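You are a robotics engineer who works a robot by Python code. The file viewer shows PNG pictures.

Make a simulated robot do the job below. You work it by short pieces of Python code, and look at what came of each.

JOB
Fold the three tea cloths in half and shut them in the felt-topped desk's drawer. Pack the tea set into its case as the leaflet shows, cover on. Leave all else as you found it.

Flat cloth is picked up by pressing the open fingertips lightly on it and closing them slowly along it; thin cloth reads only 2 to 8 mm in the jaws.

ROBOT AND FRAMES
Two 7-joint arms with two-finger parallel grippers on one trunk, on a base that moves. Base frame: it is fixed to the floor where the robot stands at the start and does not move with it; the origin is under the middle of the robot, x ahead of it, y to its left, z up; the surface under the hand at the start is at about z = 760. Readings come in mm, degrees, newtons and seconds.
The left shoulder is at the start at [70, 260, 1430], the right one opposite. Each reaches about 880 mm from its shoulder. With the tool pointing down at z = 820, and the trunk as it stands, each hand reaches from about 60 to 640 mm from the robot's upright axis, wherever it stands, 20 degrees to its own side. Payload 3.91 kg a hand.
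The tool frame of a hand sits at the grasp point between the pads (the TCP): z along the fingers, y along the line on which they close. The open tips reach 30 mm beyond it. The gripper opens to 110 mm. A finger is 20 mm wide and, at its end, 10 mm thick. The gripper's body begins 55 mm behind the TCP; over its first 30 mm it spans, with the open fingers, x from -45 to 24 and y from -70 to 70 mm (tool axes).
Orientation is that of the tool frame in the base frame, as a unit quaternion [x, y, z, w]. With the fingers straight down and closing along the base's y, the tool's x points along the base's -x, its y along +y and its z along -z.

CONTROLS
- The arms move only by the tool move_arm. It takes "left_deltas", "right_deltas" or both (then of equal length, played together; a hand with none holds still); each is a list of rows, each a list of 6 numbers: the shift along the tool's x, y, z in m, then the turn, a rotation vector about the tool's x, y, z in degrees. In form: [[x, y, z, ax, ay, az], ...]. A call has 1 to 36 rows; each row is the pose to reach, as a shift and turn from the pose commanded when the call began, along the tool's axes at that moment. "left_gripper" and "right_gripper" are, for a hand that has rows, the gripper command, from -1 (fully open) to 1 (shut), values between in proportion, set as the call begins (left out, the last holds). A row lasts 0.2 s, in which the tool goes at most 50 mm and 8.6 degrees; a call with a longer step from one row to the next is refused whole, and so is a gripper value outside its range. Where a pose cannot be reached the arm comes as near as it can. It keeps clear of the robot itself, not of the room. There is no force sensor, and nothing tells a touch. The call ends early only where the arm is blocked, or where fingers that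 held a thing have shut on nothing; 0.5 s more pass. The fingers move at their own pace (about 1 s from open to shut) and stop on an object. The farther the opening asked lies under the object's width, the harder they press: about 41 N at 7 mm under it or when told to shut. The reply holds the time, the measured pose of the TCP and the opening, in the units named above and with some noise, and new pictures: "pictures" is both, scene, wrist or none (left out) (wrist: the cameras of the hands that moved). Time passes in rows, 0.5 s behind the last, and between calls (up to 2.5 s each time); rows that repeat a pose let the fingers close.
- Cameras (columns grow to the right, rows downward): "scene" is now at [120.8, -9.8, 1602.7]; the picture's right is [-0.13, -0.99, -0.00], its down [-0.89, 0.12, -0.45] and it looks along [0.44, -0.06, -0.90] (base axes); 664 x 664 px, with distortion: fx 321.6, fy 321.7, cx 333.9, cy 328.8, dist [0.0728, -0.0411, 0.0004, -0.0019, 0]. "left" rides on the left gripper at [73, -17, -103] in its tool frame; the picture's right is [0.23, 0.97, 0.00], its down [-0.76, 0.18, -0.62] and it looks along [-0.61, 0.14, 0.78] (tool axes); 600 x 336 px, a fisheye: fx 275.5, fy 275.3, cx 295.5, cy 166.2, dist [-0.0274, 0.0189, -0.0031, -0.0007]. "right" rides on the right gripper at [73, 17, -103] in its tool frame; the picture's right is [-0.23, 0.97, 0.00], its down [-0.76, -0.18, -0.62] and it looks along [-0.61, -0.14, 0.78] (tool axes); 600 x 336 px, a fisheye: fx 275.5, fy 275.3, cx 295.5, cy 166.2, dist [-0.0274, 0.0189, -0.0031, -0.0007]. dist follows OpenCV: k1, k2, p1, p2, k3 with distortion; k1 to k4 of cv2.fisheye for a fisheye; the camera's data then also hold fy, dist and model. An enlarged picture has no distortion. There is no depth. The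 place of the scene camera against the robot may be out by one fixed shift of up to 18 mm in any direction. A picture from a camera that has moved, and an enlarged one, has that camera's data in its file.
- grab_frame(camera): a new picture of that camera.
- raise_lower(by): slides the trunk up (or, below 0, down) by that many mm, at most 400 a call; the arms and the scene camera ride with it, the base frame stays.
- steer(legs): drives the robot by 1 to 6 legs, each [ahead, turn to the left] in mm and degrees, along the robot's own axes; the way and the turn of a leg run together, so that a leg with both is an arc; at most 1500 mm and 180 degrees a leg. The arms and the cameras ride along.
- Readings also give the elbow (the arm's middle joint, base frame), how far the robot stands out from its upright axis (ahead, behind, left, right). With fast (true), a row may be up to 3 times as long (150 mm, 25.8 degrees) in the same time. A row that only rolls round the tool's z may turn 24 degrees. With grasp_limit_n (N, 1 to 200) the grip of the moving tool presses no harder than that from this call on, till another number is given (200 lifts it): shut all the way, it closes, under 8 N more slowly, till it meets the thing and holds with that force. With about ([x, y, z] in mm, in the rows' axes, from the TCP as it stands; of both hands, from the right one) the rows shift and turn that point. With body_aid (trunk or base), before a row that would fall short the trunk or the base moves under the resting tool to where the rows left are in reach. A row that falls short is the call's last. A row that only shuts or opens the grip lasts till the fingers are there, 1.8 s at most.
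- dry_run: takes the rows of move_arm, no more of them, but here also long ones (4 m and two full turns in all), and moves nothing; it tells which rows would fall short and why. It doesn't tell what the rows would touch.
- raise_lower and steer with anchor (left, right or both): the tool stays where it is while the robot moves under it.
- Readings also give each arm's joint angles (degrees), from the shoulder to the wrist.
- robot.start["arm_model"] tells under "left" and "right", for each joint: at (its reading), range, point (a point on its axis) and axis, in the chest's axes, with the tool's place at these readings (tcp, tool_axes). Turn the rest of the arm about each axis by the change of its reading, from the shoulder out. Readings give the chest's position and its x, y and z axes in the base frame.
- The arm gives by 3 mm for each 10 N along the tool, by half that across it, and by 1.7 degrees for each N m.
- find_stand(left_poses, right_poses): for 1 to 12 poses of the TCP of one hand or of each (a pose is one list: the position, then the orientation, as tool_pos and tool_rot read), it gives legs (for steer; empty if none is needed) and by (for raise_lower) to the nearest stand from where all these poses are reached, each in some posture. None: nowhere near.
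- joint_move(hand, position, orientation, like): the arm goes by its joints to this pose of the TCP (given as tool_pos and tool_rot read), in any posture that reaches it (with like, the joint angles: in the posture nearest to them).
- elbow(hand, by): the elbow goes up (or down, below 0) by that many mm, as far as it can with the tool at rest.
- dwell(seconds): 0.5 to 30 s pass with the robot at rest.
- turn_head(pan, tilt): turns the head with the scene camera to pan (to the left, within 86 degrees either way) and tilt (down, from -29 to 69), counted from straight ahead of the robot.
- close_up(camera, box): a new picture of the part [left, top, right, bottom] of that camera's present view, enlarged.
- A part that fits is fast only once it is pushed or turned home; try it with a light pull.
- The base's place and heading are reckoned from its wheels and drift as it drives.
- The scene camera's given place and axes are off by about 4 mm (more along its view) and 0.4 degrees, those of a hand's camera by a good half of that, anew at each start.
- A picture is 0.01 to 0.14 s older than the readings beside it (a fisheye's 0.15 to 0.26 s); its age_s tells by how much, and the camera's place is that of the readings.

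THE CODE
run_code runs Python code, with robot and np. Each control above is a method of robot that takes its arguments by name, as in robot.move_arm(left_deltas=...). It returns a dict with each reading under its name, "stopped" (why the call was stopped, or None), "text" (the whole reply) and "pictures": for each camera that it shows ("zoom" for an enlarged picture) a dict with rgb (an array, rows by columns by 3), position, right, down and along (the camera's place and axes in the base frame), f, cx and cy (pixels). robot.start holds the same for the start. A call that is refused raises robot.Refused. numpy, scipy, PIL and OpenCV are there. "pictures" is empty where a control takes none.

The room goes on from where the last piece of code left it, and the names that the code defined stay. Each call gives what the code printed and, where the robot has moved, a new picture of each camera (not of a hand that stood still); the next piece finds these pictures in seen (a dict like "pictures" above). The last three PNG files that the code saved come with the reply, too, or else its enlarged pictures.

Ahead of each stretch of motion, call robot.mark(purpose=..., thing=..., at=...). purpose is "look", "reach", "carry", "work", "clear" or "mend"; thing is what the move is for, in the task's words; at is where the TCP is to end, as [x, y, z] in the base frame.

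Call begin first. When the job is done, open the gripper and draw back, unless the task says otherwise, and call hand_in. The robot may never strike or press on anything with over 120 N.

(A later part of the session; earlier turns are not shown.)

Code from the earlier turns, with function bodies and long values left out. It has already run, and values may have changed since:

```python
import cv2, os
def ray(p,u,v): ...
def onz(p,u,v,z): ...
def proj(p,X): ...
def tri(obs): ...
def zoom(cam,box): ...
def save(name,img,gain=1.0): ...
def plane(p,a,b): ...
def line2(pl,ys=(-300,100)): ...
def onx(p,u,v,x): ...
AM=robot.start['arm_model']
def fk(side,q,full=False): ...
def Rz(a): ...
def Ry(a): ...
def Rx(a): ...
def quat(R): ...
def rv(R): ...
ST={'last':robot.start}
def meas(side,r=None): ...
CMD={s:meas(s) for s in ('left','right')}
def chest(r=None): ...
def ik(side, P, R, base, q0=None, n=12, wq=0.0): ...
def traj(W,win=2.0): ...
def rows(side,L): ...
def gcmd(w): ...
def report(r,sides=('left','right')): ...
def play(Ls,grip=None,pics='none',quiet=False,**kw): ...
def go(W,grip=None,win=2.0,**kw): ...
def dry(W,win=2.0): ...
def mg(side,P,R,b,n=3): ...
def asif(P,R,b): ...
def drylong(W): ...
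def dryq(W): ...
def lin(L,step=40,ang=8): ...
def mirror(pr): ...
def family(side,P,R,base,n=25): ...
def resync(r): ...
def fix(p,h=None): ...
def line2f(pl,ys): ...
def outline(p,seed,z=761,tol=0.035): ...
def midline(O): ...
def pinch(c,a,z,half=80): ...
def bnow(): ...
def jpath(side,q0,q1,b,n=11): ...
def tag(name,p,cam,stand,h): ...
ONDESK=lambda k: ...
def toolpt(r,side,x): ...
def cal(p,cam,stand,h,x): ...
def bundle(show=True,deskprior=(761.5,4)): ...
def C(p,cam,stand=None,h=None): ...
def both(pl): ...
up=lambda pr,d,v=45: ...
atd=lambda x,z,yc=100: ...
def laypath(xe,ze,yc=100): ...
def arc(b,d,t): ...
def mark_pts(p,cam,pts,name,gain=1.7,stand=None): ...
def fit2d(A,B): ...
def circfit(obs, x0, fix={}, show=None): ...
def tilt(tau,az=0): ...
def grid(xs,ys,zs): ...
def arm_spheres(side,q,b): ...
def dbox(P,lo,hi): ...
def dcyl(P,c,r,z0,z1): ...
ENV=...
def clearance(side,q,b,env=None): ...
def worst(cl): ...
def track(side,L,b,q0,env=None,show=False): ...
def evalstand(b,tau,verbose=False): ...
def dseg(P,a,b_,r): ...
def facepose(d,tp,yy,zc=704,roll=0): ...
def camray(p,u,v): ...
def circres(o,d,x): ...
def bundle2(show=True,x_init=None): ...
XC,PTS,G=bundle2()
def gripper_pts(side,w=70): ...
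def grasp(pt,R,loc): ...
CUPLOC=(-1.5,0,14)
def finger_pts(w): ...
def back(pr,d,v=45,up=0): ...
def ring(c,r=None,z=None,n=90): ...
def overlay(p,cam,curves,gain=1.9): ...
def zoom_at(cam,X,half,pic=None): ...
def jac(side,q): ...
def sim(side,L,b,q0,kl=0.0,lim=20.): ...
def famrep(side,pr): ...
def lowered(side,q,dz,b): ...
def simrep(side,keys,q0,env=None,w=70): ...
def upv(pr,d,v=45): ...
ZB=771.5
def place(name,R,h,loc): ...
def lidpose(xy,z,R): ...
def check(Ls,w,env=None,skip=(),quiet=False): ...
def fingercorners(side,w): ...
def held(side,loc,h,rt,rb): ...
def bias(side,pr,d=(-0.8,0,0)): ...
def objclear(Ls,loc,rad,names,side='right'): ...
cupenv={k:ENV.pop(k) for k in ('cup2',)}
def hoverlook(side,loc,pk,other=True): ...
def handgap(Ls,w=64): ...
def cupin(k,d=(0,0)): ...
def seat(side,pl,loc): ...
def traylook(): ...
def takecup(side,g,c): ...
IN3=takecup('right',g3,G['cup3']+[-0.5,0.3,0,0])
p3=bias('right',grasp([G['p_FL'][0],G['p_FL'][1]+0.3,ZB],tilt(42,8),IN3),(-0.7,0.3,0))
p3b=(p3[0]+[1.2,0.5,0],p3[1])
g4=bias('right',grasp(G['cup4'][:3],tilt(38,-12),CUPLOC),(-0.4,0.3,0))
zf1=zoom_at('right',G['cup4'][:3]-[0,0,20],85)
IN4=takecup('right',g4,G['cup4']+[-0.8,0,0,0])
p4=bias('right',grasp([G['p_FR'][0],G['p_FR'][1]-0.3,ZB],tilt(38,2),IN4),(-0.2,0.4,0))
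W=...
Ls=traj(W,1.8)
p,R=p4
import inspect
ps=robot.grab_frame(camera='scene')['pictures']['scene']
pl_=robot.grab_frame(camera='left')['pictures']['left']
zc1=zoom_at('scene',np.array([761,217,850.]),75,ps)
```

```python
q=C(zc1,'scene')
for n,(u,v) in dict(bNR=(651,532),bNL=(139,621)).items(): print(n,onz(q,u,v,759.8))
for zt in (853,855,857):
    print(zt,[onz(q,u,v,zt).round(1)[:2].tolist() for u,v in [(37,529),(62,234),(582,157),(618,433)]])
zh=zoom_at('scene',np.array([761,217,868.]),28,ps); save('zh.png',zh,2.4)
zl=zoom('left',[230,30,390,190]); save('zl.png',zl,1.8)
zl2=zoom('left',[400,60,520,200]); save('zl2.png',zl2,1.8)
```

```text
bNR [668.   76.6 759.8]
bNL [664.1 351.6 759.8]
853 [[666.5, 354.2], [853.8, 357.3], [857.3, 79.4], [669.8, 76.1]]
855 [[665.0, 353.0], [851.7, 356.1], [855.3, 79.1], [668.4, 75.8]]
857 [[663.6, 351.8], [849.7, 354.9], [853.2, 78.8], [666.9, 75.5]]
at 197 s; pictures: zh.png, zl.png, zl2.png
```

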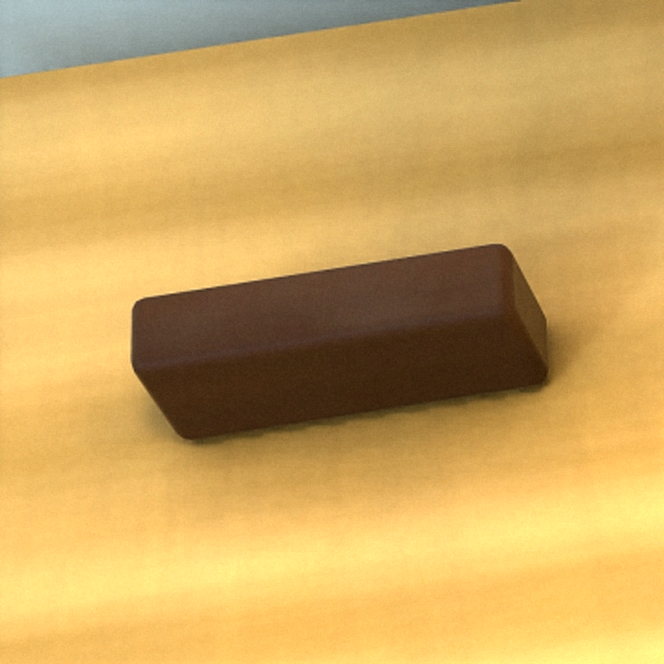

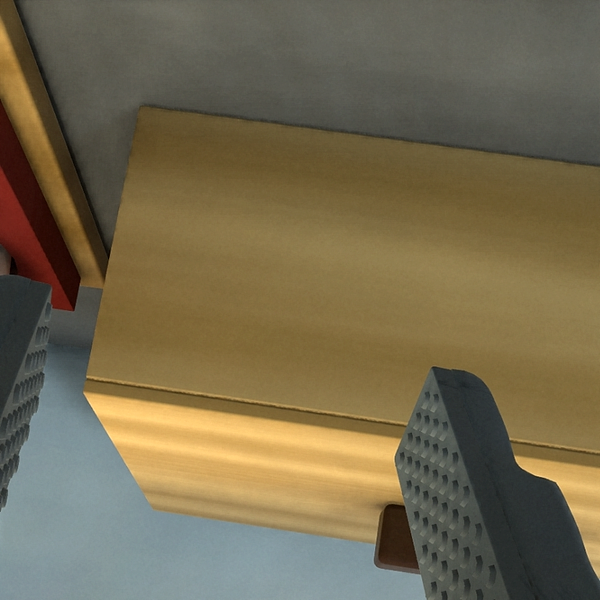

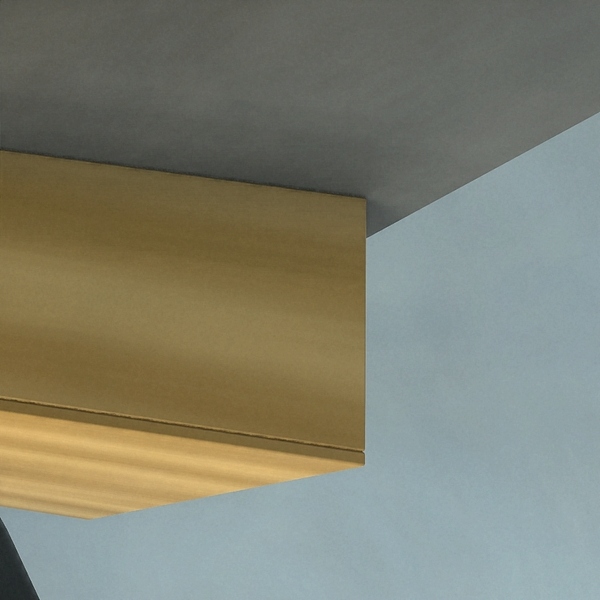

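```python
from scipy.optimize import least_squares
def boxpt(x,sx,sy,z): 
    return np.r_[x[:2],0]+Rz(x[2])@np.array([sx*x[3]/2,sy*x[4]/2,0])+[0,0,z]
qs,ql,ql2,qh=C(zc1,'scene'),C(zl,'left'),C(zl2,'left'),C(zh,'scene')
obs=[(qs,-1,1,1,37,529),(qs,1,1,1,62,234),(qs,1,-1,1,582,157),(qs,-1,-1,1,618,433),(qs,-1,-1,0,651,532),(qs,-1,1,0,139,621),
     (ql,-1,-1,0,140,106),(ql,-1,-1,1,84,393),(ql,1,-1,1,155,510),(ql2,-1,1,0,366,198),(ql2,-1,1,1,364,464),(ql2,1,1,1,92,519)]
def res(x,obs):
    o=[]
    for q,sx,sy,t,u,v in obs:
        X=boxpt(x,sx,sy,x[5] if t else 759.8); o+=list((proj(q,X)[0]-[u,v])*np.linalg.norm(X-q['position'])/q['f'])
    return o
for nm,ob in (('both',obs),('scene',obs[:6]),('left',obs[6:])):
    s=least_squares(res,[761,217,1,186,279,855],args=(ob,)); print(nm,s.x.round(1),np.round(s.fun,1))
    if nm=='both': xc=s.x
oh=[(qh,1,1,1,131,299),(qh,1,-1,1,509,242),(qh,-1,-1,1,514,309),(qh,-1,1,1,131,370),(qh,-1,1,0,183,442),(qh,-1,-1,0,550,382),(ql,-1,-1,0,382,503),(ql,-1,-1,1,373,567)]
def resh(x):
    o=[]
    for q,sx,sy,t,u,v in oh:
        X=boxpt(x,sx,sy,x[5] if t else xc[5]); o+=list((proj(q,X)[0]-[u,v])*np.linalg.norm(X-q['position'])/q['f'])
    return o
s=least_squares(resh,[761,217,1,17,66,880]); xh=s.x; print('handle',xh.round(1),np.round(s.fun,1))
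```

```text
both [758.7 215.8   1.  185.7 276.1 856.7] [-0.3  0.4 -0.6  0.8 -0.6 -0.3 -0.7 -0.9  0.5 -0.3 -0.7  0.8  0.1 -0.6 -0.3 -0.3 -0.2 -1.4 -0.  -0.2 -0.6  0.9 -1.5 -0.4]
scene [758.8 215.4   0.8 186.  275.9 856.6] [ 0.   0.   0.5  0.2  0.  -0.2 -0.7 -0.4  0.5  0.1 -0.5  0.3]
left [759.3 216.2   1.3 185.8 276.6 856.8] [-0.   0.2 -0.4  0.1  0.6 -1.1  0.3 -0.2 -0.2  0.9 -0.3 -0.2]
handle [758.3 215.1   1.1  15.1  69.6 881.3] [-0.2  0.3 -0.  -0.4 -0.4 -1.4 -0.3 -1.3  0.5  0.9  1.3  0.8  0.7 -1.5  0.9 -2.3]
at 197 s; pictures: none, as the robot has not moved
```

```python
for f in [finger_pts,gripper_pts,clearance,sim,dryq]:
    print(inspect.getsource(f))
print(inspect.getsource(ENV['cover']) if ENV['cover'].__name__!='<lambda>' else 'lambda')
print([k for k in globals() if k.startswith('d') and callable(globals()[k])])
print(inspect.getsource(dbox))
print(ST['last']['left_joint angles'],ST['last']['right_joint angles'],bnow())
```

```text
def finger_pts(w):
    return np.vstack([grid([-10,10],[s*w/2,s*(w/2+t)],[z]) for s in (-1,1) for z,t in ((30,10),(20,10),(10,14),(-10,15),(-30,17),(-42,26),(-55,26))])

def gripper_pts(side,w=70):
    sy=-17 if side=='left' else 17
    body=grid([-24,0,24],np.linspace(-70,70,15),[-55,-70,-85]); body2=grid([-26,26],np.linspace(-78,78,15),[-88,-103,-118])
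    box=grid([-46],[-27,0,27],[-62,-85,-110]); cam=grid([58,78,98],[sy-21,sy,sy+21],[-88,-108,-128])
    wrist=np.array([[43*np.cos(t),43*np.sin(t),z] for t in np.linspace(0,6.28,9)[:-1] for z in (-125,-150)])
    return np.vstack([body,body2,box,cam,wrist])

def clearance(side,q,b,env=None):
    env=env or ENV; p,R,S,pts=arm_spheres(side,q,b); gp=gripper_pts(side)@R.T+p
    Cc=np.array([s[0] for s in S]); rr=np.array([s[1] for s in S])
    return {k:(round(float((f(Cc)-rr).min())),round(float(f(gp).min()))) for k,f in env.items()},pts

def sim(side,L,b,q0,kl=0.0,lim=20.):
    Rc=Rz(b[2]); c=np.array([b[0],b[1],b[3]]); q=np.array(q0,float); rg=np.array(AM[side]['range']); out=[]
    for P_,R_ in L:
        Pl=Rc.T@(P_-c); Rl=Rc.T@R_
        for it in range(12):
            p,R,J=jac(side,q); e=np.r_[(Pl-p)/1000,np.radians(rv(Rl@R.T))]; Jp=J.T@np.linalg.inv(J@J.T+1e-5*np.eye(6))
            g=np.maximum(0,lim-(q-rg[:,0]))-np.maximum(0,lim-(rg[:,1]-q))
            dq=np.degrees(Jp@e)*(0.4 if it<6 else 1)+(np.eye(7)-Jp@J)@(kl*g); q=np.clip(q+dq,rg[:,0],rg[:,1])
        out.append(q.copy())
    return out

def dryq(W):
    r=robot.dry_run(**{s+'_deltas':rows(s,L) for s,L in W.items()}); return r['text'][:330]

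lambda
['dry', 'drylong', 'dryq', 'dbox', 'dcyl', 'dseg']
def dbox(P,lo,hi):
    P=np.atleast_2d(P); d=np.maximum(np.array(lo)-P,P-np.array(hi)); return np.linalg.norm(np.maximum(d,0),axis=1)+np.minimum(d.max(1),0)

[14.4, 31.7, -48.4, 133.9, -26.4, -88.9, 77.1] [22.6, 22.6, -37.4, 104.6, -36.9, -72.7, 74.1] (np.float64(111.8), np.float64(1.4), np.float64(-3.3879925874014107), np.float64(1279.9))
at 197 s; pictures: none, as the robot has not moved
```

```python
pr_=robot.grab_frame(camera='right')['pictures']['right']
def fakecam(side,pose,pic):
    p,R=meas(side); q=dict(pic)
    q['position']=pose[0]+pose[1]@(R.T@(np.array(pic['position'])-p))
    for k in ('right','down','along'): q[k]=pose[1]@R.T@np.array(pic[k])
    return q
def boxedges(x,z0,z1):
    c=[(-1,-1),(-1,1),(1,1),(1,-1)]; E=[]
    for i in range(4):
        a,b=c[i],c[(i+1)%4]
        E+=[np.linspace(boxpt(x,*a,z0),boxpt(x,*b,z0),30),np.linspace(boxpt(x,*a,z1),boxpt(x,*b,z1),30),np.linspace(boxpt(x,*a,z0),boxpt(x,*a,z1),12)]
    return np.vstack(E)
xt=np.array([698.8,-93.5,1.2,186,276])
ims=[]
for pos,tau,az in [([590,-340,865],38,25),([570,-330,865],40,35),([600,-360,860],40,45),([540,-290,870],38,15)]:
    pose=(np.array(pos,float),tilt(tau,az)); q=fakecam('right',pose,pr_); im=np.zeros((336,600,3),np.uint8)
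    for s in (0,1):
        fp=finger_pts(110).reshape(2,-1,3)[s]@pose[1].T+pose[0]; cv2.fillConvexPoly(im,cv2.convexHull(proj(q,fp).astype(np.int32)),(90,90,90))
    bd=grid([-24,24],np.linspace(-70,70,15),[-55,-85])@pose[1].T+pose[0]; cv2.fillConvexPoly(im,cv2.convexHull(proj(q,bd).astype(np.int32)),(60,60,60))
    for E,col in ((boxedges(xt,760,771.5),(255,200,0)),(boxedges(xt,795,892),(0,255,255)),(boxedges(xt,855,952),(255,0,255))):
        for u,v in proj(q,E): cv2.circle(im,(int(u),int(v)),1,col,-1)
    ims.append(im)
save('f.png',np.vstack([np.hstack(ims[:2]),np.hstack(ims[2:])]))
```

```text
at 197 s; pictures: f.png
```

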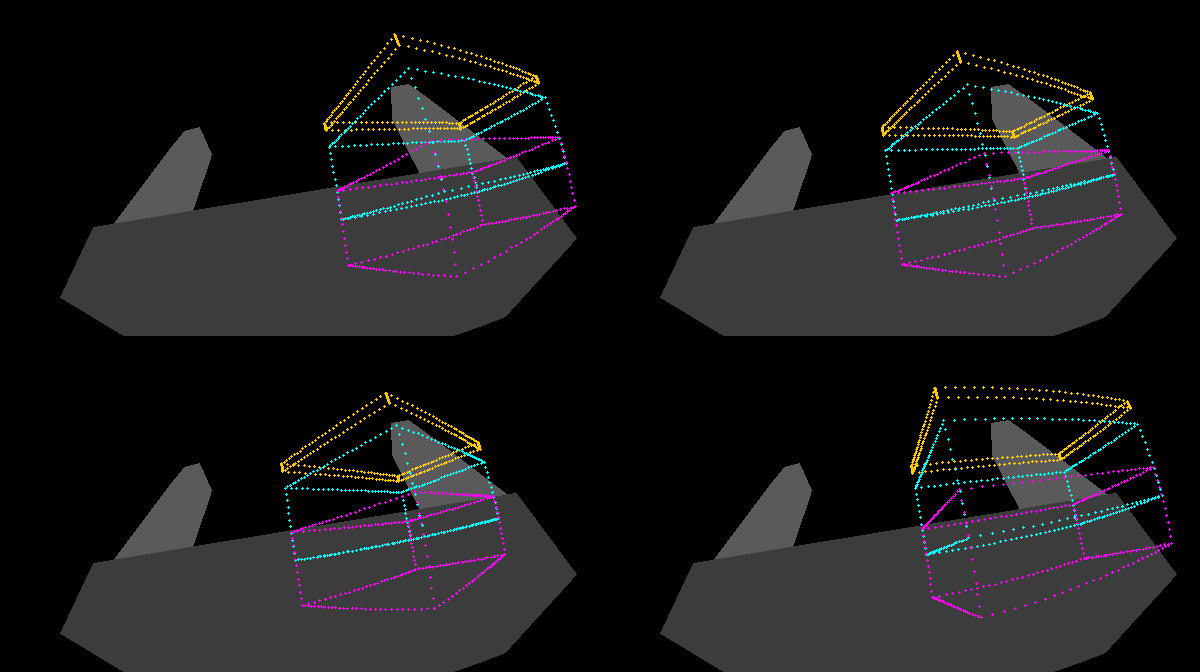

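```python
p4b=(p4[0]+[-0.4,0.4,0],p4[1])
robot.mark(purpose='carry',thing='fourth cup, into its pocket in the case',at=p4b[0].round().tolist())
seat('right',p4b,IN4)
Lr=traj({'right':[upv(p4b,[0,0,.5],4),back(p4b,22,12),back(p4b,44,25,4)]},1.5)
Lr['right']=[CMD['right']]+Lr['right']
robot.mark(purpose='clear',thing='fourth cup',at=Lr['right'][-1][0].round().tolist())
play(Lr,grip={'right':57},grasp_limit_n=200)
ENV['FR']=cupin('p_FR')
save('t.png',traylook())
```

```text
right pos [ 652.1 -191.9  828.2] err [ 0.7 -0.3  2.7] rot err [ 0.1 -0.5  0.2] grip 49.8 q [25.4, 26.3, -47.8, 101.8, -26.1, -68.6, 73.3] elbow [326.0, -419.0, 974.0]
  t 198.5 stopped None base [112.2, 1.3, -3.4] chest [111.1, 1.7, 1280.8]
foot [ 661.4 -191.5  771.8]
  right pos [ 624.7 -192.4  865.8] err [ 0.3  0.1 -0.9] rot err [0.2 0.  0.2] grip 56.7 q [17.0, 19.0, -28.1, 111.0, -47.2, -77.9, 75.5] elbow [292.0, -380.0, 942.0]
  t 200.4 stopped None base [112.2, 1.3, -3.4] chest [111.8, 1.5, 1280.7]
at 200 s; pictures: scene, right, t.png
```

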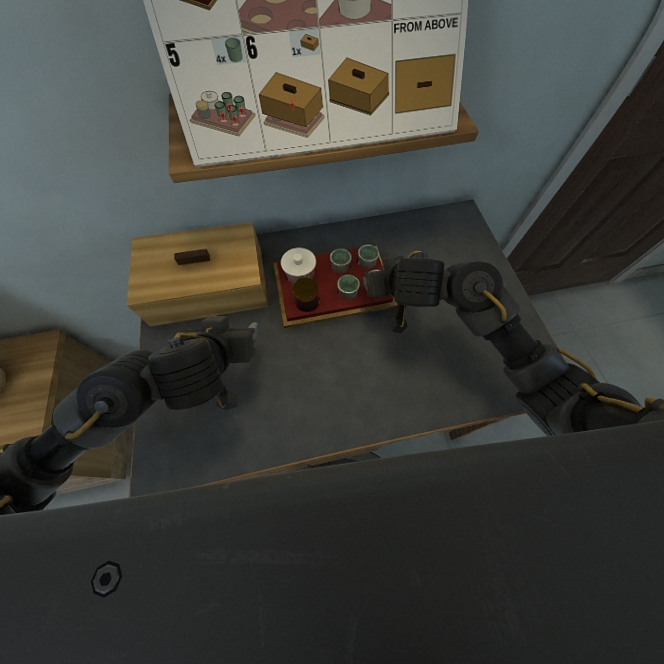

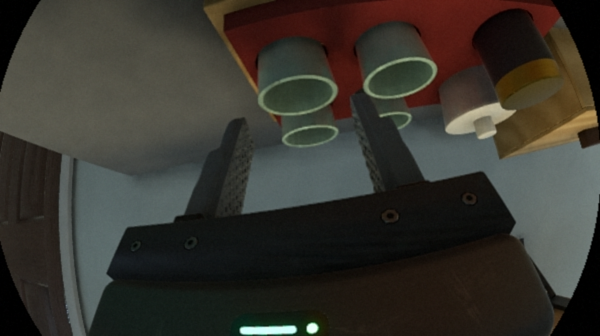

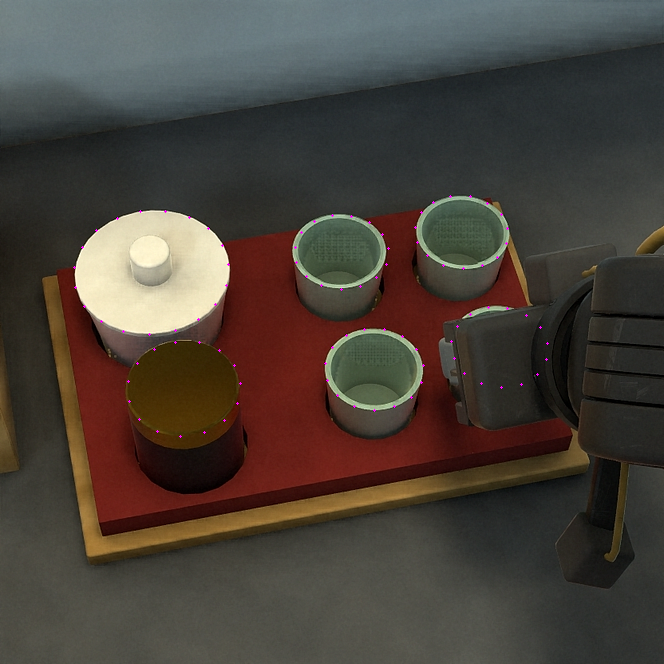

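```python
ENV['cover']=lambda P:dbox(P,[663,76,759],[854,356,856.7])
ENV['handle']=lambda P:dbox(P,[750,180,856],[767,250.5,881.5])
RV=tilt(42,1.0)
gV=(np.array([743.2,215.4,888.6]),RV)
preV=back(gV,48,30)
parkR=(np.array([535.,-290,868]),tilt(40,15))
WA={'left':[(np.array([640.,195,945]),tilt(42,-2),42),preV],'right':[(np.array([575.,-235,878]),tilt(39,8),42),parkR+(30,)]}
LA=traj(WA,2.0)
print(check(LA,{'left':96,'right':110}), handgap(LA,110))
zr=zoom('right',[200,0,440,160]); save('zr.png',overlay(zr,'right',[ring(np.r_[G[k][:2],ZB+46,26.1],n=24) for k in ('p_FL','p_FR','p_BR','p_BL')],1.8))
```

```text
left 8 rows; arm/hand/fingers {'cover': [139, 93, 39], 'handle': [194, 112, 32]} margin 11 end q [ 15.  10. -14. 111.   4. -83.  16.] elbow [323. 309. 927.]
right 8 rows; arm/hand/fingers {'FL': [194, 104, 21], 'FR': [185, 103, 40]} margin 0 end q [ -1.  23.   3. 125. -75. -58.  72.] elbow [ 182. -411.  932.]
every row is in reach
True 181
at 200 s; pictures: scene, zr.png
```

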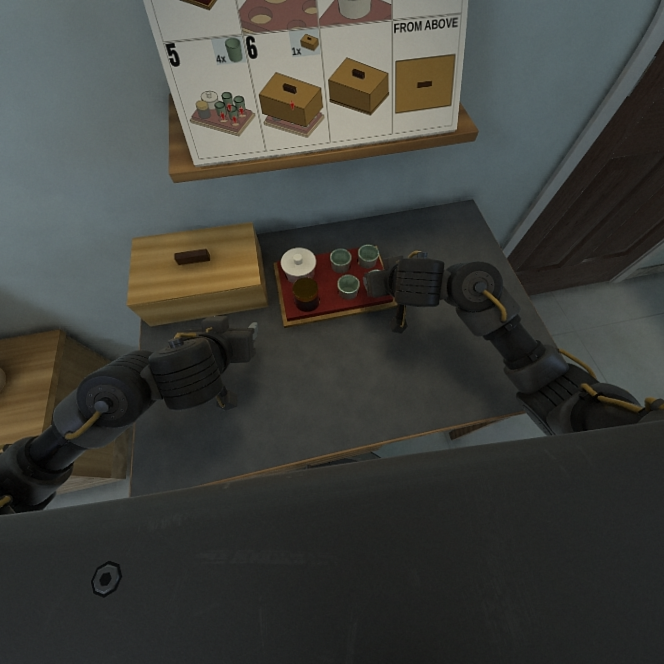

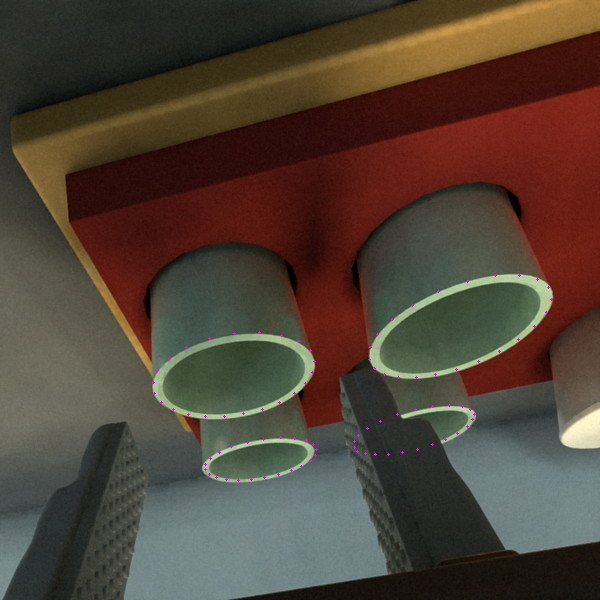

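```python
print(np.array(AM['right']['range']).T, np.array(AM['left']['range']).T)
for mid,pk in [((np.array([590.,-245,878]),tilt(36,12),42),(np.array([545.,-300,866]),tilt(35,20))),((np.array([595.,-250,878]),tilt(36,12),42),(np.array([555.,-305,866]),tilt(36,20))),((np.array([590.,-245,878]),tilt(34,10),42),(np.array([540.,-295,868]),tilt(32,16)))]:
    WA['right']=[mid,pk+(30,)]; LA=traj(WA,2.0)
    Q=sim('right',LA['right'],bnow(),ST['last']['right_joint angles'],0.03,15); print(np.array(Q).round())
    check({'right':LA['right']},110)
```

```text
[[ -66.  -23. -147.    2.  -84. -115. -172.]
 [ 170.  147.  147.  144.   84.  115.  172.]] [[ -66.  -23. -147.    2.  -84. -115. -172.]
 [ 170.  147.  147.  144.   84.  115.  172.]]
[[  16.   18.  -25.  112.  -50.  -78.   75.]
 [  12.   13.  -14.  113.  -61.  -78.   72.]
 [  11.   -1.    9.  114.  -84.  -80.   68.]
 [  16.  -23.   49.  118.  -80.  -89.   13.]
 [  30.  -23.   74.  129.  -57.  -96.  -34.]
 [  30.  -23.   73.  130.  -39.  -99.  -55.]
 [  24.  -23.   64.  128.  -23. -100.  -66.]
 [  17.  -23.   51.  126.   -5.  -99.  -72.]]
right 8 rows; arm/hand/fingers {'FL': [193, 104, 21], 'FR': [184, 103, 38]} margin 0 end q [ 17. -23.  51. 126.  -5. -99. -72.] elbow [ 294. -144.  944.]
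every row is in reach
[[  16.   18.  -25.  112.  -50.  -78.   75.]
 [  13.   13.  -14.  113.  -61.  -78.   72.]
 [  12.    2.    6.  113.  -84.  -79.   72.]
 [  18.  -23.   50.  116.  -82.  -89.   15.]
 [  34.  -23.   79.  127.  -62.  -96.  -33.]
 [  43.  -23.   93.  129.  -52.  -98.  -56.]
 [  51.  -23.  107.  127.  -56. -100.  -64.]
 [  58.  -23.  120.  123.  -72. -101.  -61.]]
right 8 rows; arm/hand/fingers {'FL': [193, 103, 21], 'FR': [184, 102, 36]} margin 0 end q [  58.  -23.  120.  123.  -72. -101.  -61.] elbow [ 469. -157. 1078.]
every row is in reach
[[ 16.  17. -24. 112. -51. -78.  75.]
 [ 12.  11. -11. 113. -63. -80.  71.]
 [ 10.  -8.  16. 114. -83. -85.  56.]
 [ 14. -23.  41. 117. -78. -90.  21.]
 [ 18. -23.  54. 123. -59. -94. -14.]
 [ 16. -23.  52. 126. -37. -96. -37.]
 [ 11. -23.  44. 126. -16. -96. -52.]
 [  7. -23.  35. 125.  -1. -96. -59.]]
right 8 rows; arm/hand/fingers {'FL': [193, 104, 21], 'FR': [185, 103, 38]} margin 0 end q [  7. -23.  35. 125.  -1. -96. -59.] elbow [ 243. -135.  931.]
every row is in reach
at 200 s; pictures: scene
```

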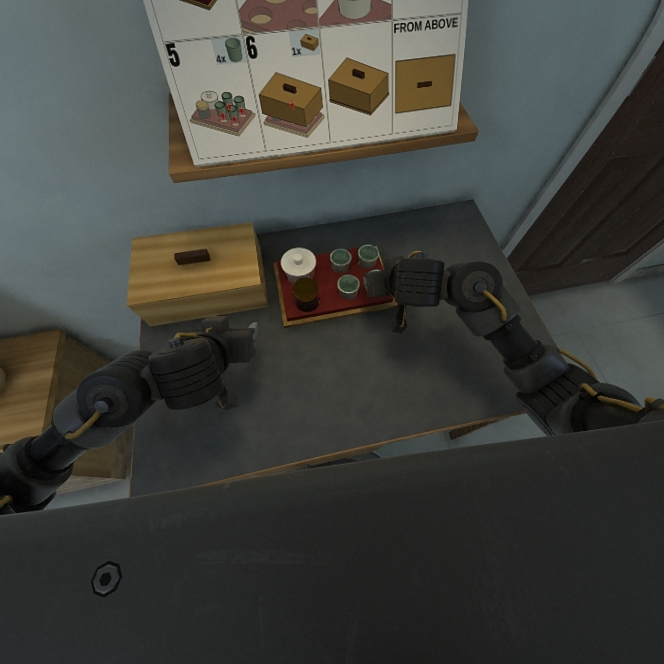

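```python
rg=np.array(AM['right']['range']); out=[]
for x,y in [(545,-295),(560,-310),(575,-330),(590,-345),(600,-360)]:
  for tau in (38,44,50):
    for az in (12,20,30,40):
        pk=(np.array([x,y,868.]),tilt(tau,az),40)
        L=traj({'right':[pk]},2.0)['right']; Q=np.array(sim('right',L,bnow(),ST['last']['right_joint angles'],0.0,15))
        m=np.minimum(Q-rg[:,0],rg[:,1]-Q).min()
        if m>8: print(x,y,tau,az,round(m),Q[-1].round())
```

```text
545 -295 44 12 19 [ -1.  40. -19. 125. -36. -56.  65.]
545 -295 44 20 21 [ -1.  39. -14. 123. -46. -48.  63.]
545 -295 44 30 24 [  0.  40. -10. 120. -55. -38.  60.]
545 -295 44 40 23 [  3.  40.  -9. 117. -61. -30.  55.]
545 -295 50 12 19 [  1.  50. -39. 125.  -4. -50.  52.]
545 -295 50 20 21 [ -2.  48. -28. 123. -19. -42.  54.]
545 -295 50 30 24 [ -2.  47. -20. 120. -33. -32.  53.]
545 -295 50 40 26 [ -0.  47. -16. 116. -44. -23.  50.]
560 -310 44 12 22 [  0.  40. -17. 122. -40. -53.  66.]
560 -310 44 20 24 [  0.  40. -12. 120. -48. -45.  63.]
560 -310 44 30 26 [  2.  40.  -9. 117. -56. -36.  59.]
560 -310 44 40 22 [  5.  41.  -8. 113. -62. -27.  53.]
560 -310 50 12 22 [  1.  49. -34. 122. -10. -48.  56.]
560 -310 50 20 24 [ -1.  48. -25. 120. -23. -40.  56.]
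560 -310 50 30 26 [ -1.  47. -19. 117. -36. -30.  54.]
560 -310 50 40 27 [  2.  47. -15. 113. -46. -20.  49.]
575 -330 38 12 9 [  6.  28.   1. 117. -75. -56.  75.]
575 -330 38 20 8 [  7.  30.   1. 115. -76. -48.  70.]
575 -330 44 12 25 [  2.  40. -14. 119. -43. -50.  66.]
575 -330 44 20 27 [  2.  41. -11. 117. -50. -42.  63.]
575 -330 44 30 26 [  4.  41.  -8. 113. -57. -33.  58.]
575 -330 44 40 21 [  7.  42.  -7. 109. -63. -25.  51.]
575 -330 50 12 25 [  2.  49. -29. 119. -17. -44.  58.]
575 -330 50 20 26 [  0.  48. -22. 117. -27. -36.  57.]
575 -330 50 30 28 [  1.  48. -17. 113. -38. -26.  53.]
575 -330 50 40 29 [  4.  47. -14. 109. -48. -17.  48.]
590 -345 38 12 11 [  7.  29.   1. 113. -73. -53.  73.]
590 -345 38 20 10 [  8.  32.   0. 111. -74. -46.  68.]
590 -345 44 12 28 [  3.  41. -13. 115. -45. -47.  66.]
590 -345 44 20 29 [  4.  41. -10. 113. -51. -40.  62.]
590 -345 44 30 26 [  6.  41.  -8. 109. -57. -31.  56.]
590 -345 44 40 21 [  9.  42.  -7. 105. -63. -23.  50.]
590 -345 50 12 27 [  3.  49. -26. 116. -21. -42.  59.]
590 -345 50 20 28 [  2.  48. -20. 114. -30. -34.  57.]
590 -345 50 30 29 [  3.  47. -16. 110. -41. -24.  53.]
590 -345 50 40 30 [  6.  47. -13. 105. -50. -15.  47.]
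600 -360 38 12 13 [  8.  31.   1. 110. -71. -51.  71.]
600 -360 38 20 12 [  9.  33.   0. 108. -72. -44.  66.]
600 -360 38 30 9 [ 11.  35.  -0. 105. -75. -36.  58.]
600 -360 44 12 29 [  4.  41. -11. 113. -46. -45.  65.]
600 -360 44 20 30 [  5.  41.  -9. 110. -51. -37.  61.]
600 -360 44 30 26 [  7.  42.  -7. 106. -58. -29.  55.]
600 -360 44 40 20 [ 10.  43.  -7. 101. -64. -21.  48.]
600 -360 50 12 28 [  3.  49. -23. 113. -24. -39.  60.]
600 -360 50 20 29 [  3.  48. -18. 111. -33. -31.  57.]
600 -360 50 30 30 [  4.  48. -14. 107. -42. -22.  52.]
600 -360 50 40 31 [  8.  47. -13. 102. -51. -13.  46.]
at 200 s; pictures: none, as the robot has not moved
```

```python
parkR=(np.array([545.,-295,872]),tilt(44,16))
WA['right']=[(np.array([577.,-245,880]),tilt(42.5,9),42),parkR+(30,)]
LA=traj(WA,2.0)
ok=check(LA,{'left':96,'right':110})
if ok:
    robot.mark(purpose='reach',thing='cover of the case, by its handle',at=gV[0].round().tolist())
    play(LA,grip={'left':96,'right':110},grasp_limit_n=200)
    pl_=robot.grab_frame(camera='left')['pictures']['left']
    zl=zoom('left',[180,0,460,220])
    save('zl.png',overlay(zl,'left',[boxedges(np.r_[xh[:2],1.0,15.5,70],856.7,881.5)[::2],boxedges(xc,760,856.7)],1.8))
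```

```text
left 8 rows; arm/hand/fingers {'cover': [139, 93, 39], 'handle': [194, 112, 32]} margin 11 end q [ 15.  10. -14. 111.   4. -83.  16.] elbow [323. 309. 927.]
right 8 rows; arm/hand/fingers {'FL': [194, 104, 21], 'FR': [185, 103, 39]} margin 19 end q [ -2.  38. -14. 125. -45. -52.  65.] elbow [ 174. -492.  979.]
every row is in reach
  left pos [711.1 215.7 923.7] err [ 0.   0.9 -0.6] rot err [-0.1  0.2 -0.1] grip 96.3 q [14.4, 9.6, -13.5, 110.7, 5.0, -82.7, 14.7] elbow [322.0, 305.0, 926.0]
  right pos [ 545.7 -295.7  871.9] err [ 0.7 -0.7 -0.1] rot err [-0.1 -0.2 -0.2] grip 110.1 q [-1.4, 39.0, -15.0, 124.6, -43.6, -52.5, 64.9] elbow [175.0, -495.0, 981.0]
  t 202.3 stopped None base [112.2, 1.3, -3.4] chest [111.6, 1.0, 1280.7]
at 202 s; pictures: scene, right, left, zl.png
```

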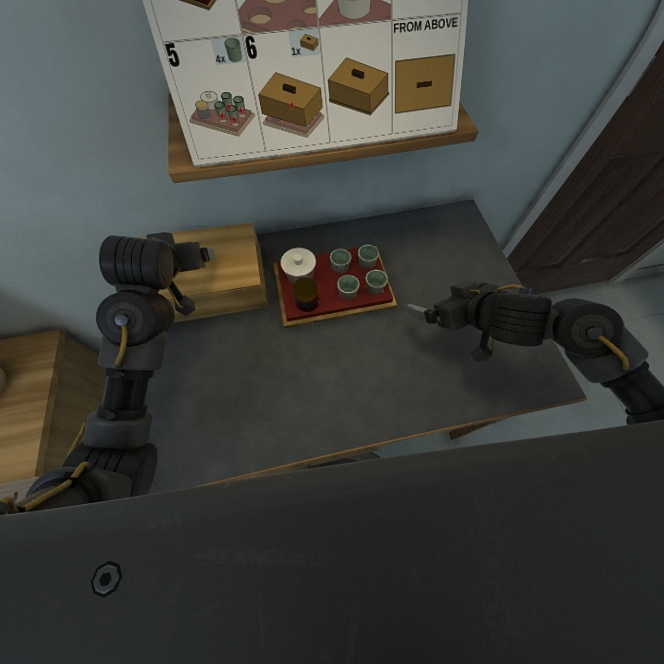

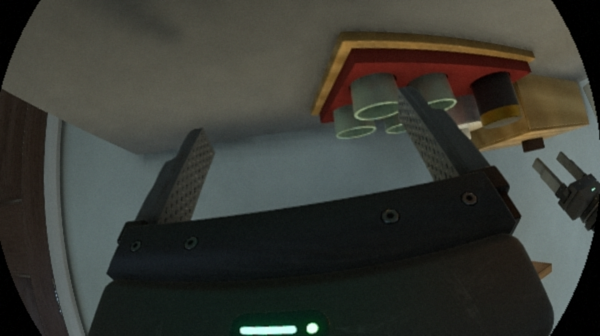

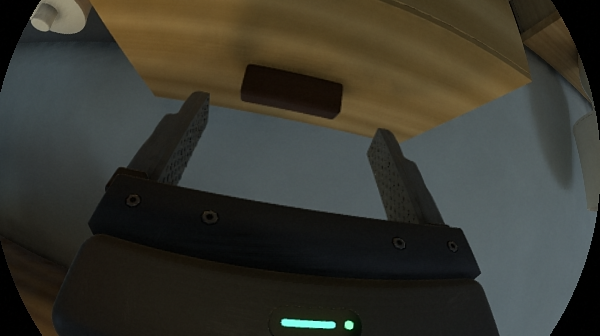

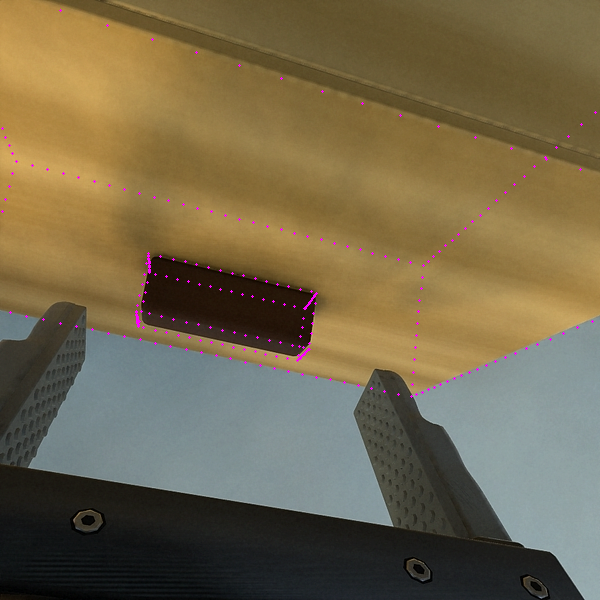

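```python
zt=zoom_at('scene',np.array([698,-93,775.]),68); save('zt.png',zt,1.7)
zrt=zoom('right',[295,0,415,130]); zrt2=zoom('right',[470,20,570,110])
save('zrt.png',np.hstack([zrt['rgb'],zrt2['rgb']]),2.0)
zlh=zoom('left',[230,35,355,150]); save('zlh.png',zlh,3.0)
```

```text
at 202 s; pictures: zt.png, zrt.png, zlh.png
```

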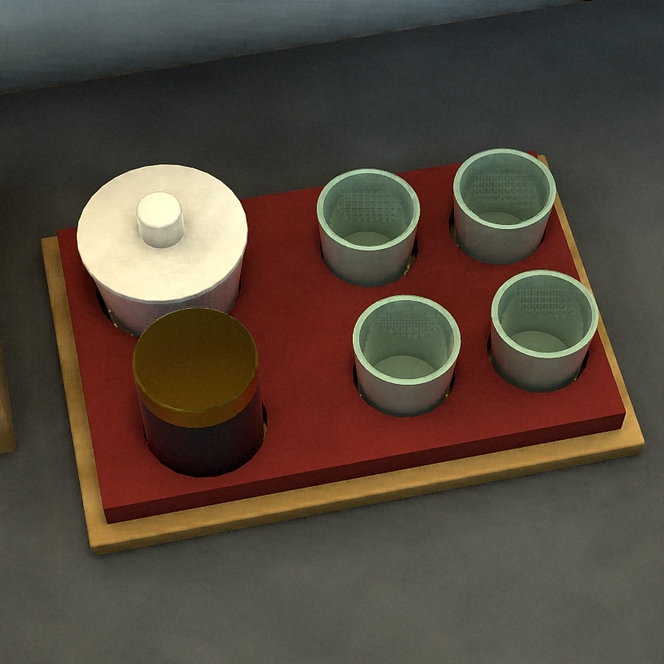

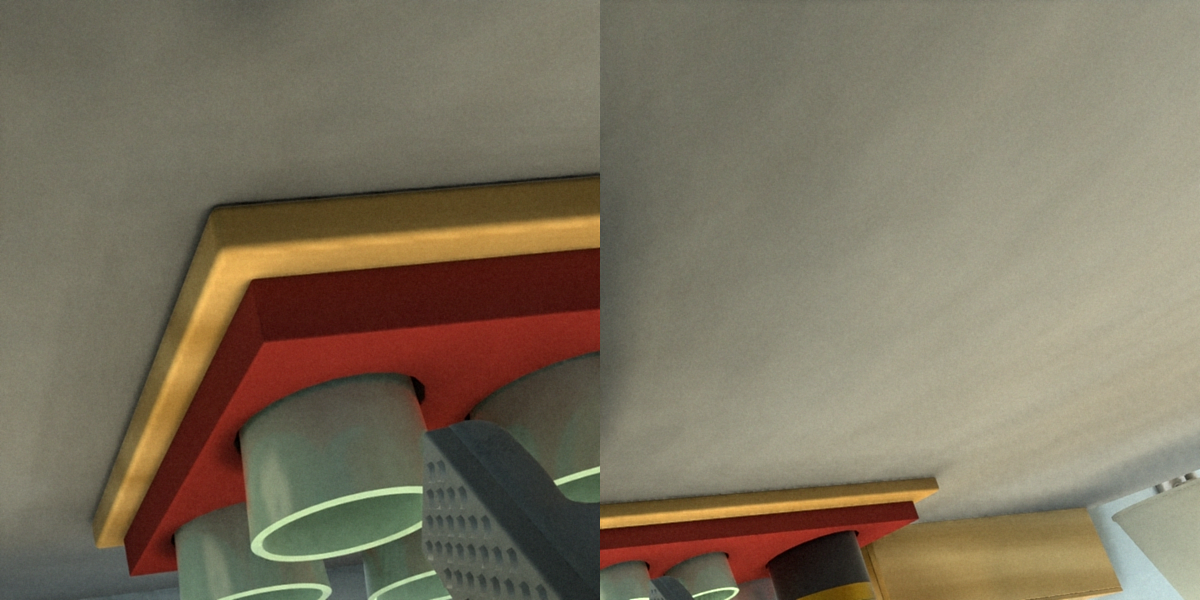

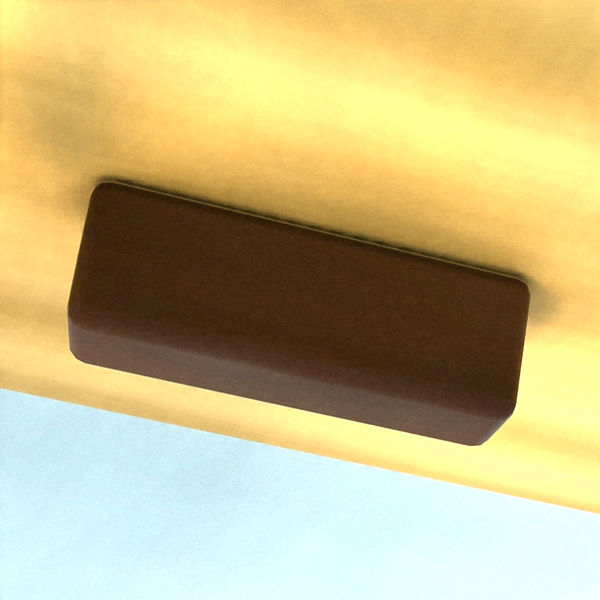

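```python
qt,qr,qr2=C(zt,'scene'),C(zrt,'right'),C(zrt2,'right')
oi=[(qt,1,1,787.5,56,231),(qt,1,-1,787.5,535,152),(qt,-1,-1,787.5,626,412),(qt,-1,1,787.5,104,508),(qt,-1,1,771.5,106,523),(qt,-1,-1,771.5,622,428),
    (qr,-1,-1,787.5,264,342),(qr,-1,-1,771.5,251,280),(qr,1,-1,787.5,131,575),(qr,1,-1,771.5,124,546),(qr2,-1,1,787.5,319,517),(qr2,-1,1,771.5,313,502)]
def resi(x,ob,dim=(170,260)):
    o=[]
    for q,sx,sy,z,u,v in ob:
        X=boxpt(np.r_[x[:3],dim],sx,sy,z); o+=list((proj(q,X)[0]-[u,v])*np.linalg.norm(X-q['position'])/q['f'])
    return o
XI={}
for nm,ob in (('both',oi),('scene',oi[:6]),('right',oi[6:])):
    s=least_squares(resi,[699,-93,1],args=(ob,)); XI[nm]=s.x; print(nm,s.x.round(2),np.round(s.fun,1))
print('board',[onz(qt,u,v,771.5).round(1)[:2].tolist() for u,v in [(41,238),(545,155),(645,443),(90,546)]])
qlh=C(zlh,'left'); print('handle foot',onz(qlh,96,177,856.7),onz(qlh,533,279,856.7),'top',onx(qlh,66,316,751.2),onx(qlh,517,410,750))
# in-hand frame of the cover
cV=np.array([758.7,215.7,759.8]); INV=RV.T@(cV-gV[0]); print(INV)
def placeV(cx,cy,yaw,zb):
    R=tilt(42,yaw); return (np.array([cx,cy,zb])-R@INV,R)
pV=placeV(698.8,-93.5,1.2,ZB); print(pV[0])
keep=dict(CMD)
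WV={'left':[gV+(25,),upv(gV,[0,0,20],12),upv(gV,[-45,-5,70],35),upv(gV,[-62,-50,105],38),upv(pV,[0,60,93],45),upv(pV,[0,0,90],25),upv(pV,[0,0,0],25)]}
LV=traj(WV,1.5); check(LV,72,skip=('cover','handle'))
Q=sim('left',LV['left'],bnow(),ST['last']['left_joint angles'],0.0,15)
for (P_,R_),q in zip(LV['left'],Q): print(P_.round(),q.round(),clearance('left',q,bnow(),{k:ENV[k] for k in ('shelf','brkL')})[0])
```

```text
both [698.8 -93.5   1.4] [ 0.5 -0.1 -0.5 -1.2 -0.  -0.5  0.4  0.3  1.5  0.7 -0.7 -0.   0.5 -0.1  0.6 -0.6  0.7 -1.2  0.9 -4.8 -0.4  2.  -1.1 -2.7]
scene [698.6 -93.4   1.2] [ 0.6 -0.4 -0.2 -0.8 -0.3  0.1 -0.2  0.2  1.   0.5 -1.   0.6]
right [699.  -93.6   1.7] [-0.3  0.5 -0.2  0.   0.8 -0.9  1.1 -4.6 -0.4  1.8 -1.1 -3. ]
board [[790.5, 48.5], [795.5, -231.6], [606.2, -235.2], [600.5, 44.9]]
handle foot [751.9 181.4 856.7] [750.1 250.4 856.7] top [751.2 181.4 879.6] [750.  250.6 878.8]
[ 74.7   0.  106.1]
[683.3 -93.9 900.3]
left 19 rows; arm/hand/fingers {'caddy': [127, 82, 37]} margin 13 end q [ 44.  -2. -71.  83.   2. -88.  73.] elbow [ 461.  198. 1015.]
every row is in reach
[717. 215. 918.] [ 15.  10. -14. 109.   5. -81.  15.] {'shelf': (84, 73), 'brkL': (126, 98)}
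[732. 215. 901.] [ 16.   9. -13. 104.   5. -77.  15.] {'shelf': (75, 81), 'brkL': (115, 98)}
[742. 215. 895.] [ 16.   8. -13. 101.   4. -76.  14.] {'shelf': (69, 82), 'brkL': (107, 96)}
[742. 215. 906.] [ 17.   8. -12. 103.   4. -77.  14.] {'shelf': (64, 75), 'brkL': (104, 89)}
[728. 214. 926.] [ 17.   9. -13. 108.   5. -82.  15.] {'shelf': (71, 60), 'brkL': (114, 85)}
[705. 209. 952.] [ 16.  11. -16. 114.   6. -88.  17.] {'shelf': (91, 56), 'brkL': (134, 83)}
[690. 189. 975.] [ 19.  13. -22. 119.   6. -94.  23.] {'shelf': (100, 49), 'brkL': (147, 81)}
[683. 156. 991.] [ 23.  15. -30. 120.   4. -98.  32.] {'shelf': (98, 45), 'brkL': (149, 82)}
[682. 113. 994.] [  28.   14.  -38.  118.    2. -100.   42.] {'shelf': (96, 45), 'brkL': (145, 83)}
[682.  67. 993.] [  33.   12.  -46.  114.   -0. -101.   50.] {'shelf': (94, 44), 'brkL': (150, 90)}
[683.  22. 993.] [  38.    8.  -52.  109.   -1. -102.   56.] {'shelf': (92, 44), 'brkL': (160, 105)}
[683. -21. 993.] [  41.    4.  -56.  103.   -1. -102.   61.] {'shelf': (91, 43), 'brkL': (168, 124)}
[683. -53. 992.] [  43.    1.  -59.   99.   -1. -101.   63.] {'shelf': (90, 44), 'brkL': (179, 144)}
[683. -77. 991.] [  45.   -2.  -61.   95.   -1. -101.   65.] {'shelf': (90, 44), 'brkL': (191, 163)}
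[683. -92. 980.] [ 45.  -4. -63.  91.  -0. -99.  67.] {'shelf': (90, 50), 'brkL': (198, 177)}
[683. -94. 957.] [ 45.  -3. -66.  89.   0. -96.  69.] {'shelf': (90, 66), 'brkL': (200, 185)}
[683. -94. 932.] [ 44.  -2. -68.  87.   1. -93.  71.] {'shelf': (89, 83), 'brkL': (203, 191)}
[683. -94. 909.] [ 44.  -2. -70.  84.   2. -90.  72.] {'shelf': (91, 98), 'brkL': (207, 200)}
[683. -94. 900.] [ 44.  -2. -71.  83.   2. -88.  73.] {'shelf': (92, 104), 'brkL': (209, 204)}
at 202 s; pictures: scene
```

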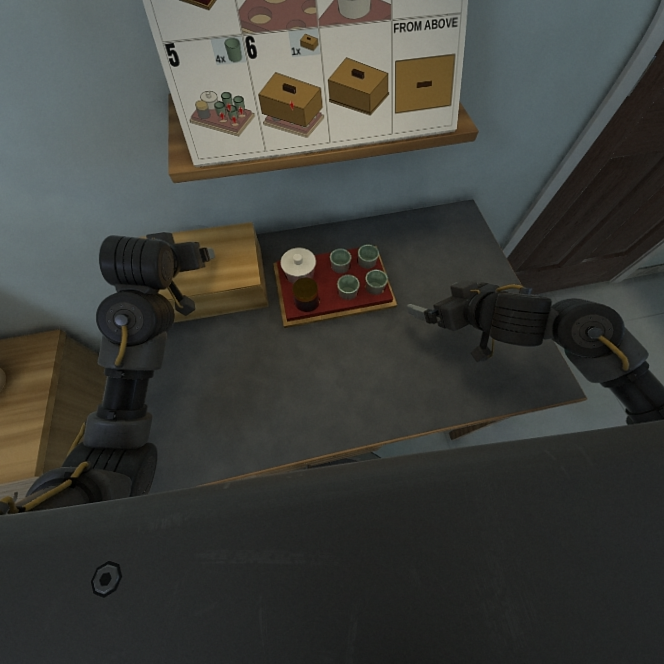

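```python
gV=(np.array([743.2,215.2,888.4]),RV)
robot.mark(purpose='reach',thing='cover of the case, by its handle',at=gV[0].round().tolist())
go({'left':[back(gV,12,24),gV+(10,)]},win=1.3,grip={'left':84})
play({'left':[gV]},grip={'left':0},grasp_limit_n=200)
zl=zoom('left',[180,40,440,220]); 
save('zl.png',overlay(zl,'left',[boxedges(np.r_[758.7,215.7,1.0,15.5,70],856.7,879.7)[::2],boxedges(xc,760,856.7)],2.0))
```

```text
left pos [743.9 215.2 889. ] err [0.7 0.  0.6] rot err [-0.1  0.2 -0.1] grip 84.3 q [16.4, 7.9, -12.4, 100.4, 4.0, -74.6, 14.0] elbow [334.0, 295.0, 929.0]
  t 203.3 stopped None base [112.2, 1.3, -3.4] chest [111.8, 1.3, 1280.7]
  left pos [743.8 215.6 887.9] err [ 0.6  0.4 -0.5] rot err [-0.2  0.2 -0.2] grip 69.6 q [16.2, 7.6, -11.8, 100.3, 3.4, -74.4, 13.8] elbow [333.0, 293.0, 928.0]
  t 204.6 stopped None base [112.2, 1.3, -3.4] chest [111.8, 1.3, 1280.7]
at 205 s; pictures: scene, left, zl.png
```

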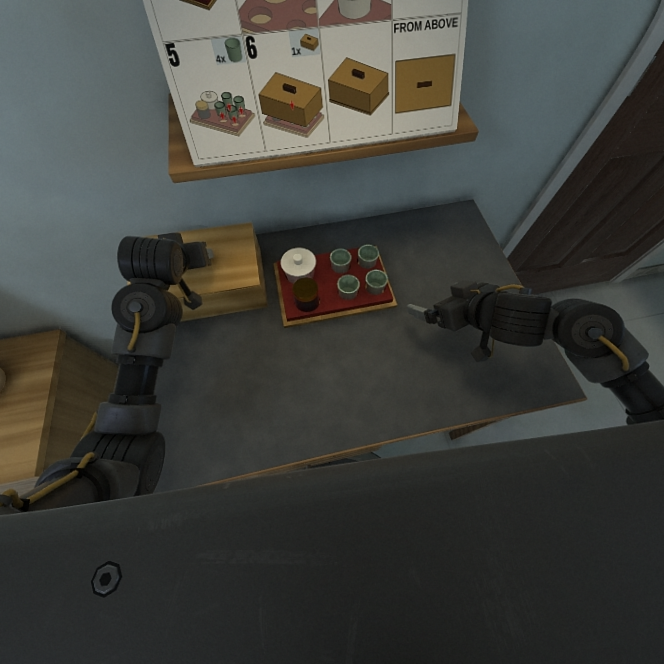

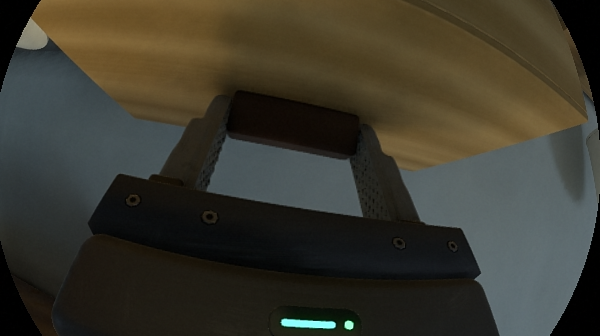

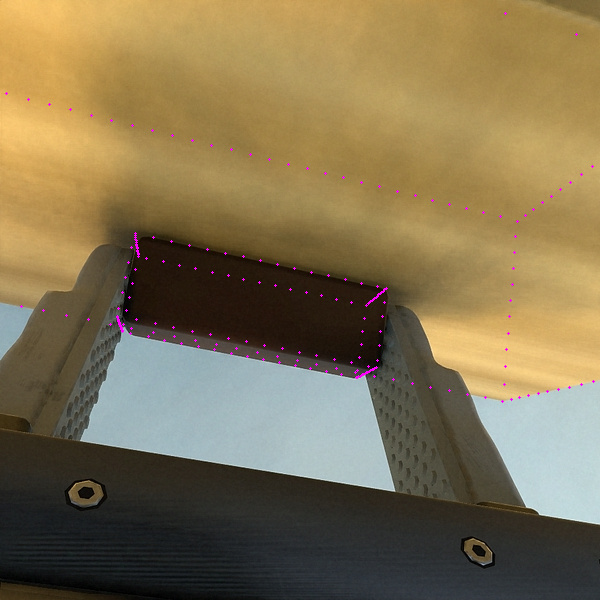

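```python
refL=robot.grab_frame(camera='left')['pictures']['left']
INV=RV.T@(cV-gV[0]); pV=placeV(698.8,-93.5,1.3,ZB); print(pV[0])
WV={'left':[upv(gV,[0,0,18],12),upv(gV,[-40,-3,68],30),upv(gV,[-60,-45,106],34),upv(pV,[0,70,95],42),upv(pV,[0,0,92],26),upv(pV,[0,0,80],12)]}
LV=traj(WV,2.0)
# clearance of the cover's lower rim from the things in the case
rim=np.vstack([np.linspace(boxpt([0,0,0,186,276],*a,0),boxpt([0,0,0,186,276],*b,0),60) for a,b in [((-1,-1),(-1,1)),((-1,1),(1,1)),((1,1),(1,-1)),((1,-1),(-1,-1))]])
rimT=(rim@Rz(1.0).T+cV-gV[0])@RV
knob=lambda P:dcyl(P,G['p_pot'][:2],12,820,847)
Ld=traj(WV,2.0)['left']; cl={}
for (a,Ra),(b,Rb) in zip([CMD['left']]+Ld[:-1],Ld):
    for t in np.linspace(0,1,5):
        P_=rimT@Rb.T+a*(1-t)+b*t
        for k,f in list(ENV.items())+[('knob',knob)]:
            if k not in ('cover','handle','desk'): cl[k]=round(min(cl.get(k,999),f(P_).min()))
print(cl)
if check(LV,72,skip=('cover','handle')) and min(cl.values())>12:
    robot.mark(purpose='carry',thing='cover, onto the case',at=pV[0].round().tolist())
    play(LV)
    zs=zoom_at('scene',np.array([680,-93,860.]),95); zr=zoom('right',[290,10,590,260])
    xv=np.r_[698.8,-93.5,1.3,186,276]
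    save('zs.png',overlay(zs,'scene',[boxedges(xv,ZB+80,ZB+177)],1.7)); save('zr.png',overlay(zr,'right',[boxedges(xv,ZB+80,ZB+177)],1.9))
```

```text
[683.3 -94.1 900.1]
{'shelf': 222, 'wall': 61, 'tray': 28, 'brkR': 181, 'brkL': 164, 'pot': 19, 'caddy': 18, 'BL': 43, 'BR': 36, 'FL': 43, 'FR': 37, 'knob': 18}
left 16 rows; arm/hand/fingers {} margin 13 end q [ 45.  -4. -63.  91.   0. -99.  67.] elbow [ 471.  187. 1027.]
every row is in reach
  left pos [683.8 -94.2 980. ] err [ 0.5 -0.1 -0.1] rot err [ 0.   0.3 -0.1] grip 69.6 q [45.3, -4.1, -63.0, 90.9, -0.1, -99.0, 66.5] elbow [470.0, 186.0, 1027.0]
  t 208.2 stopped None base [112.2, 1.3, -3.4] chest [112.2, 1.2, 1280.6]
at 208 s; pictures: scene, left, zs.png, zr.png
```

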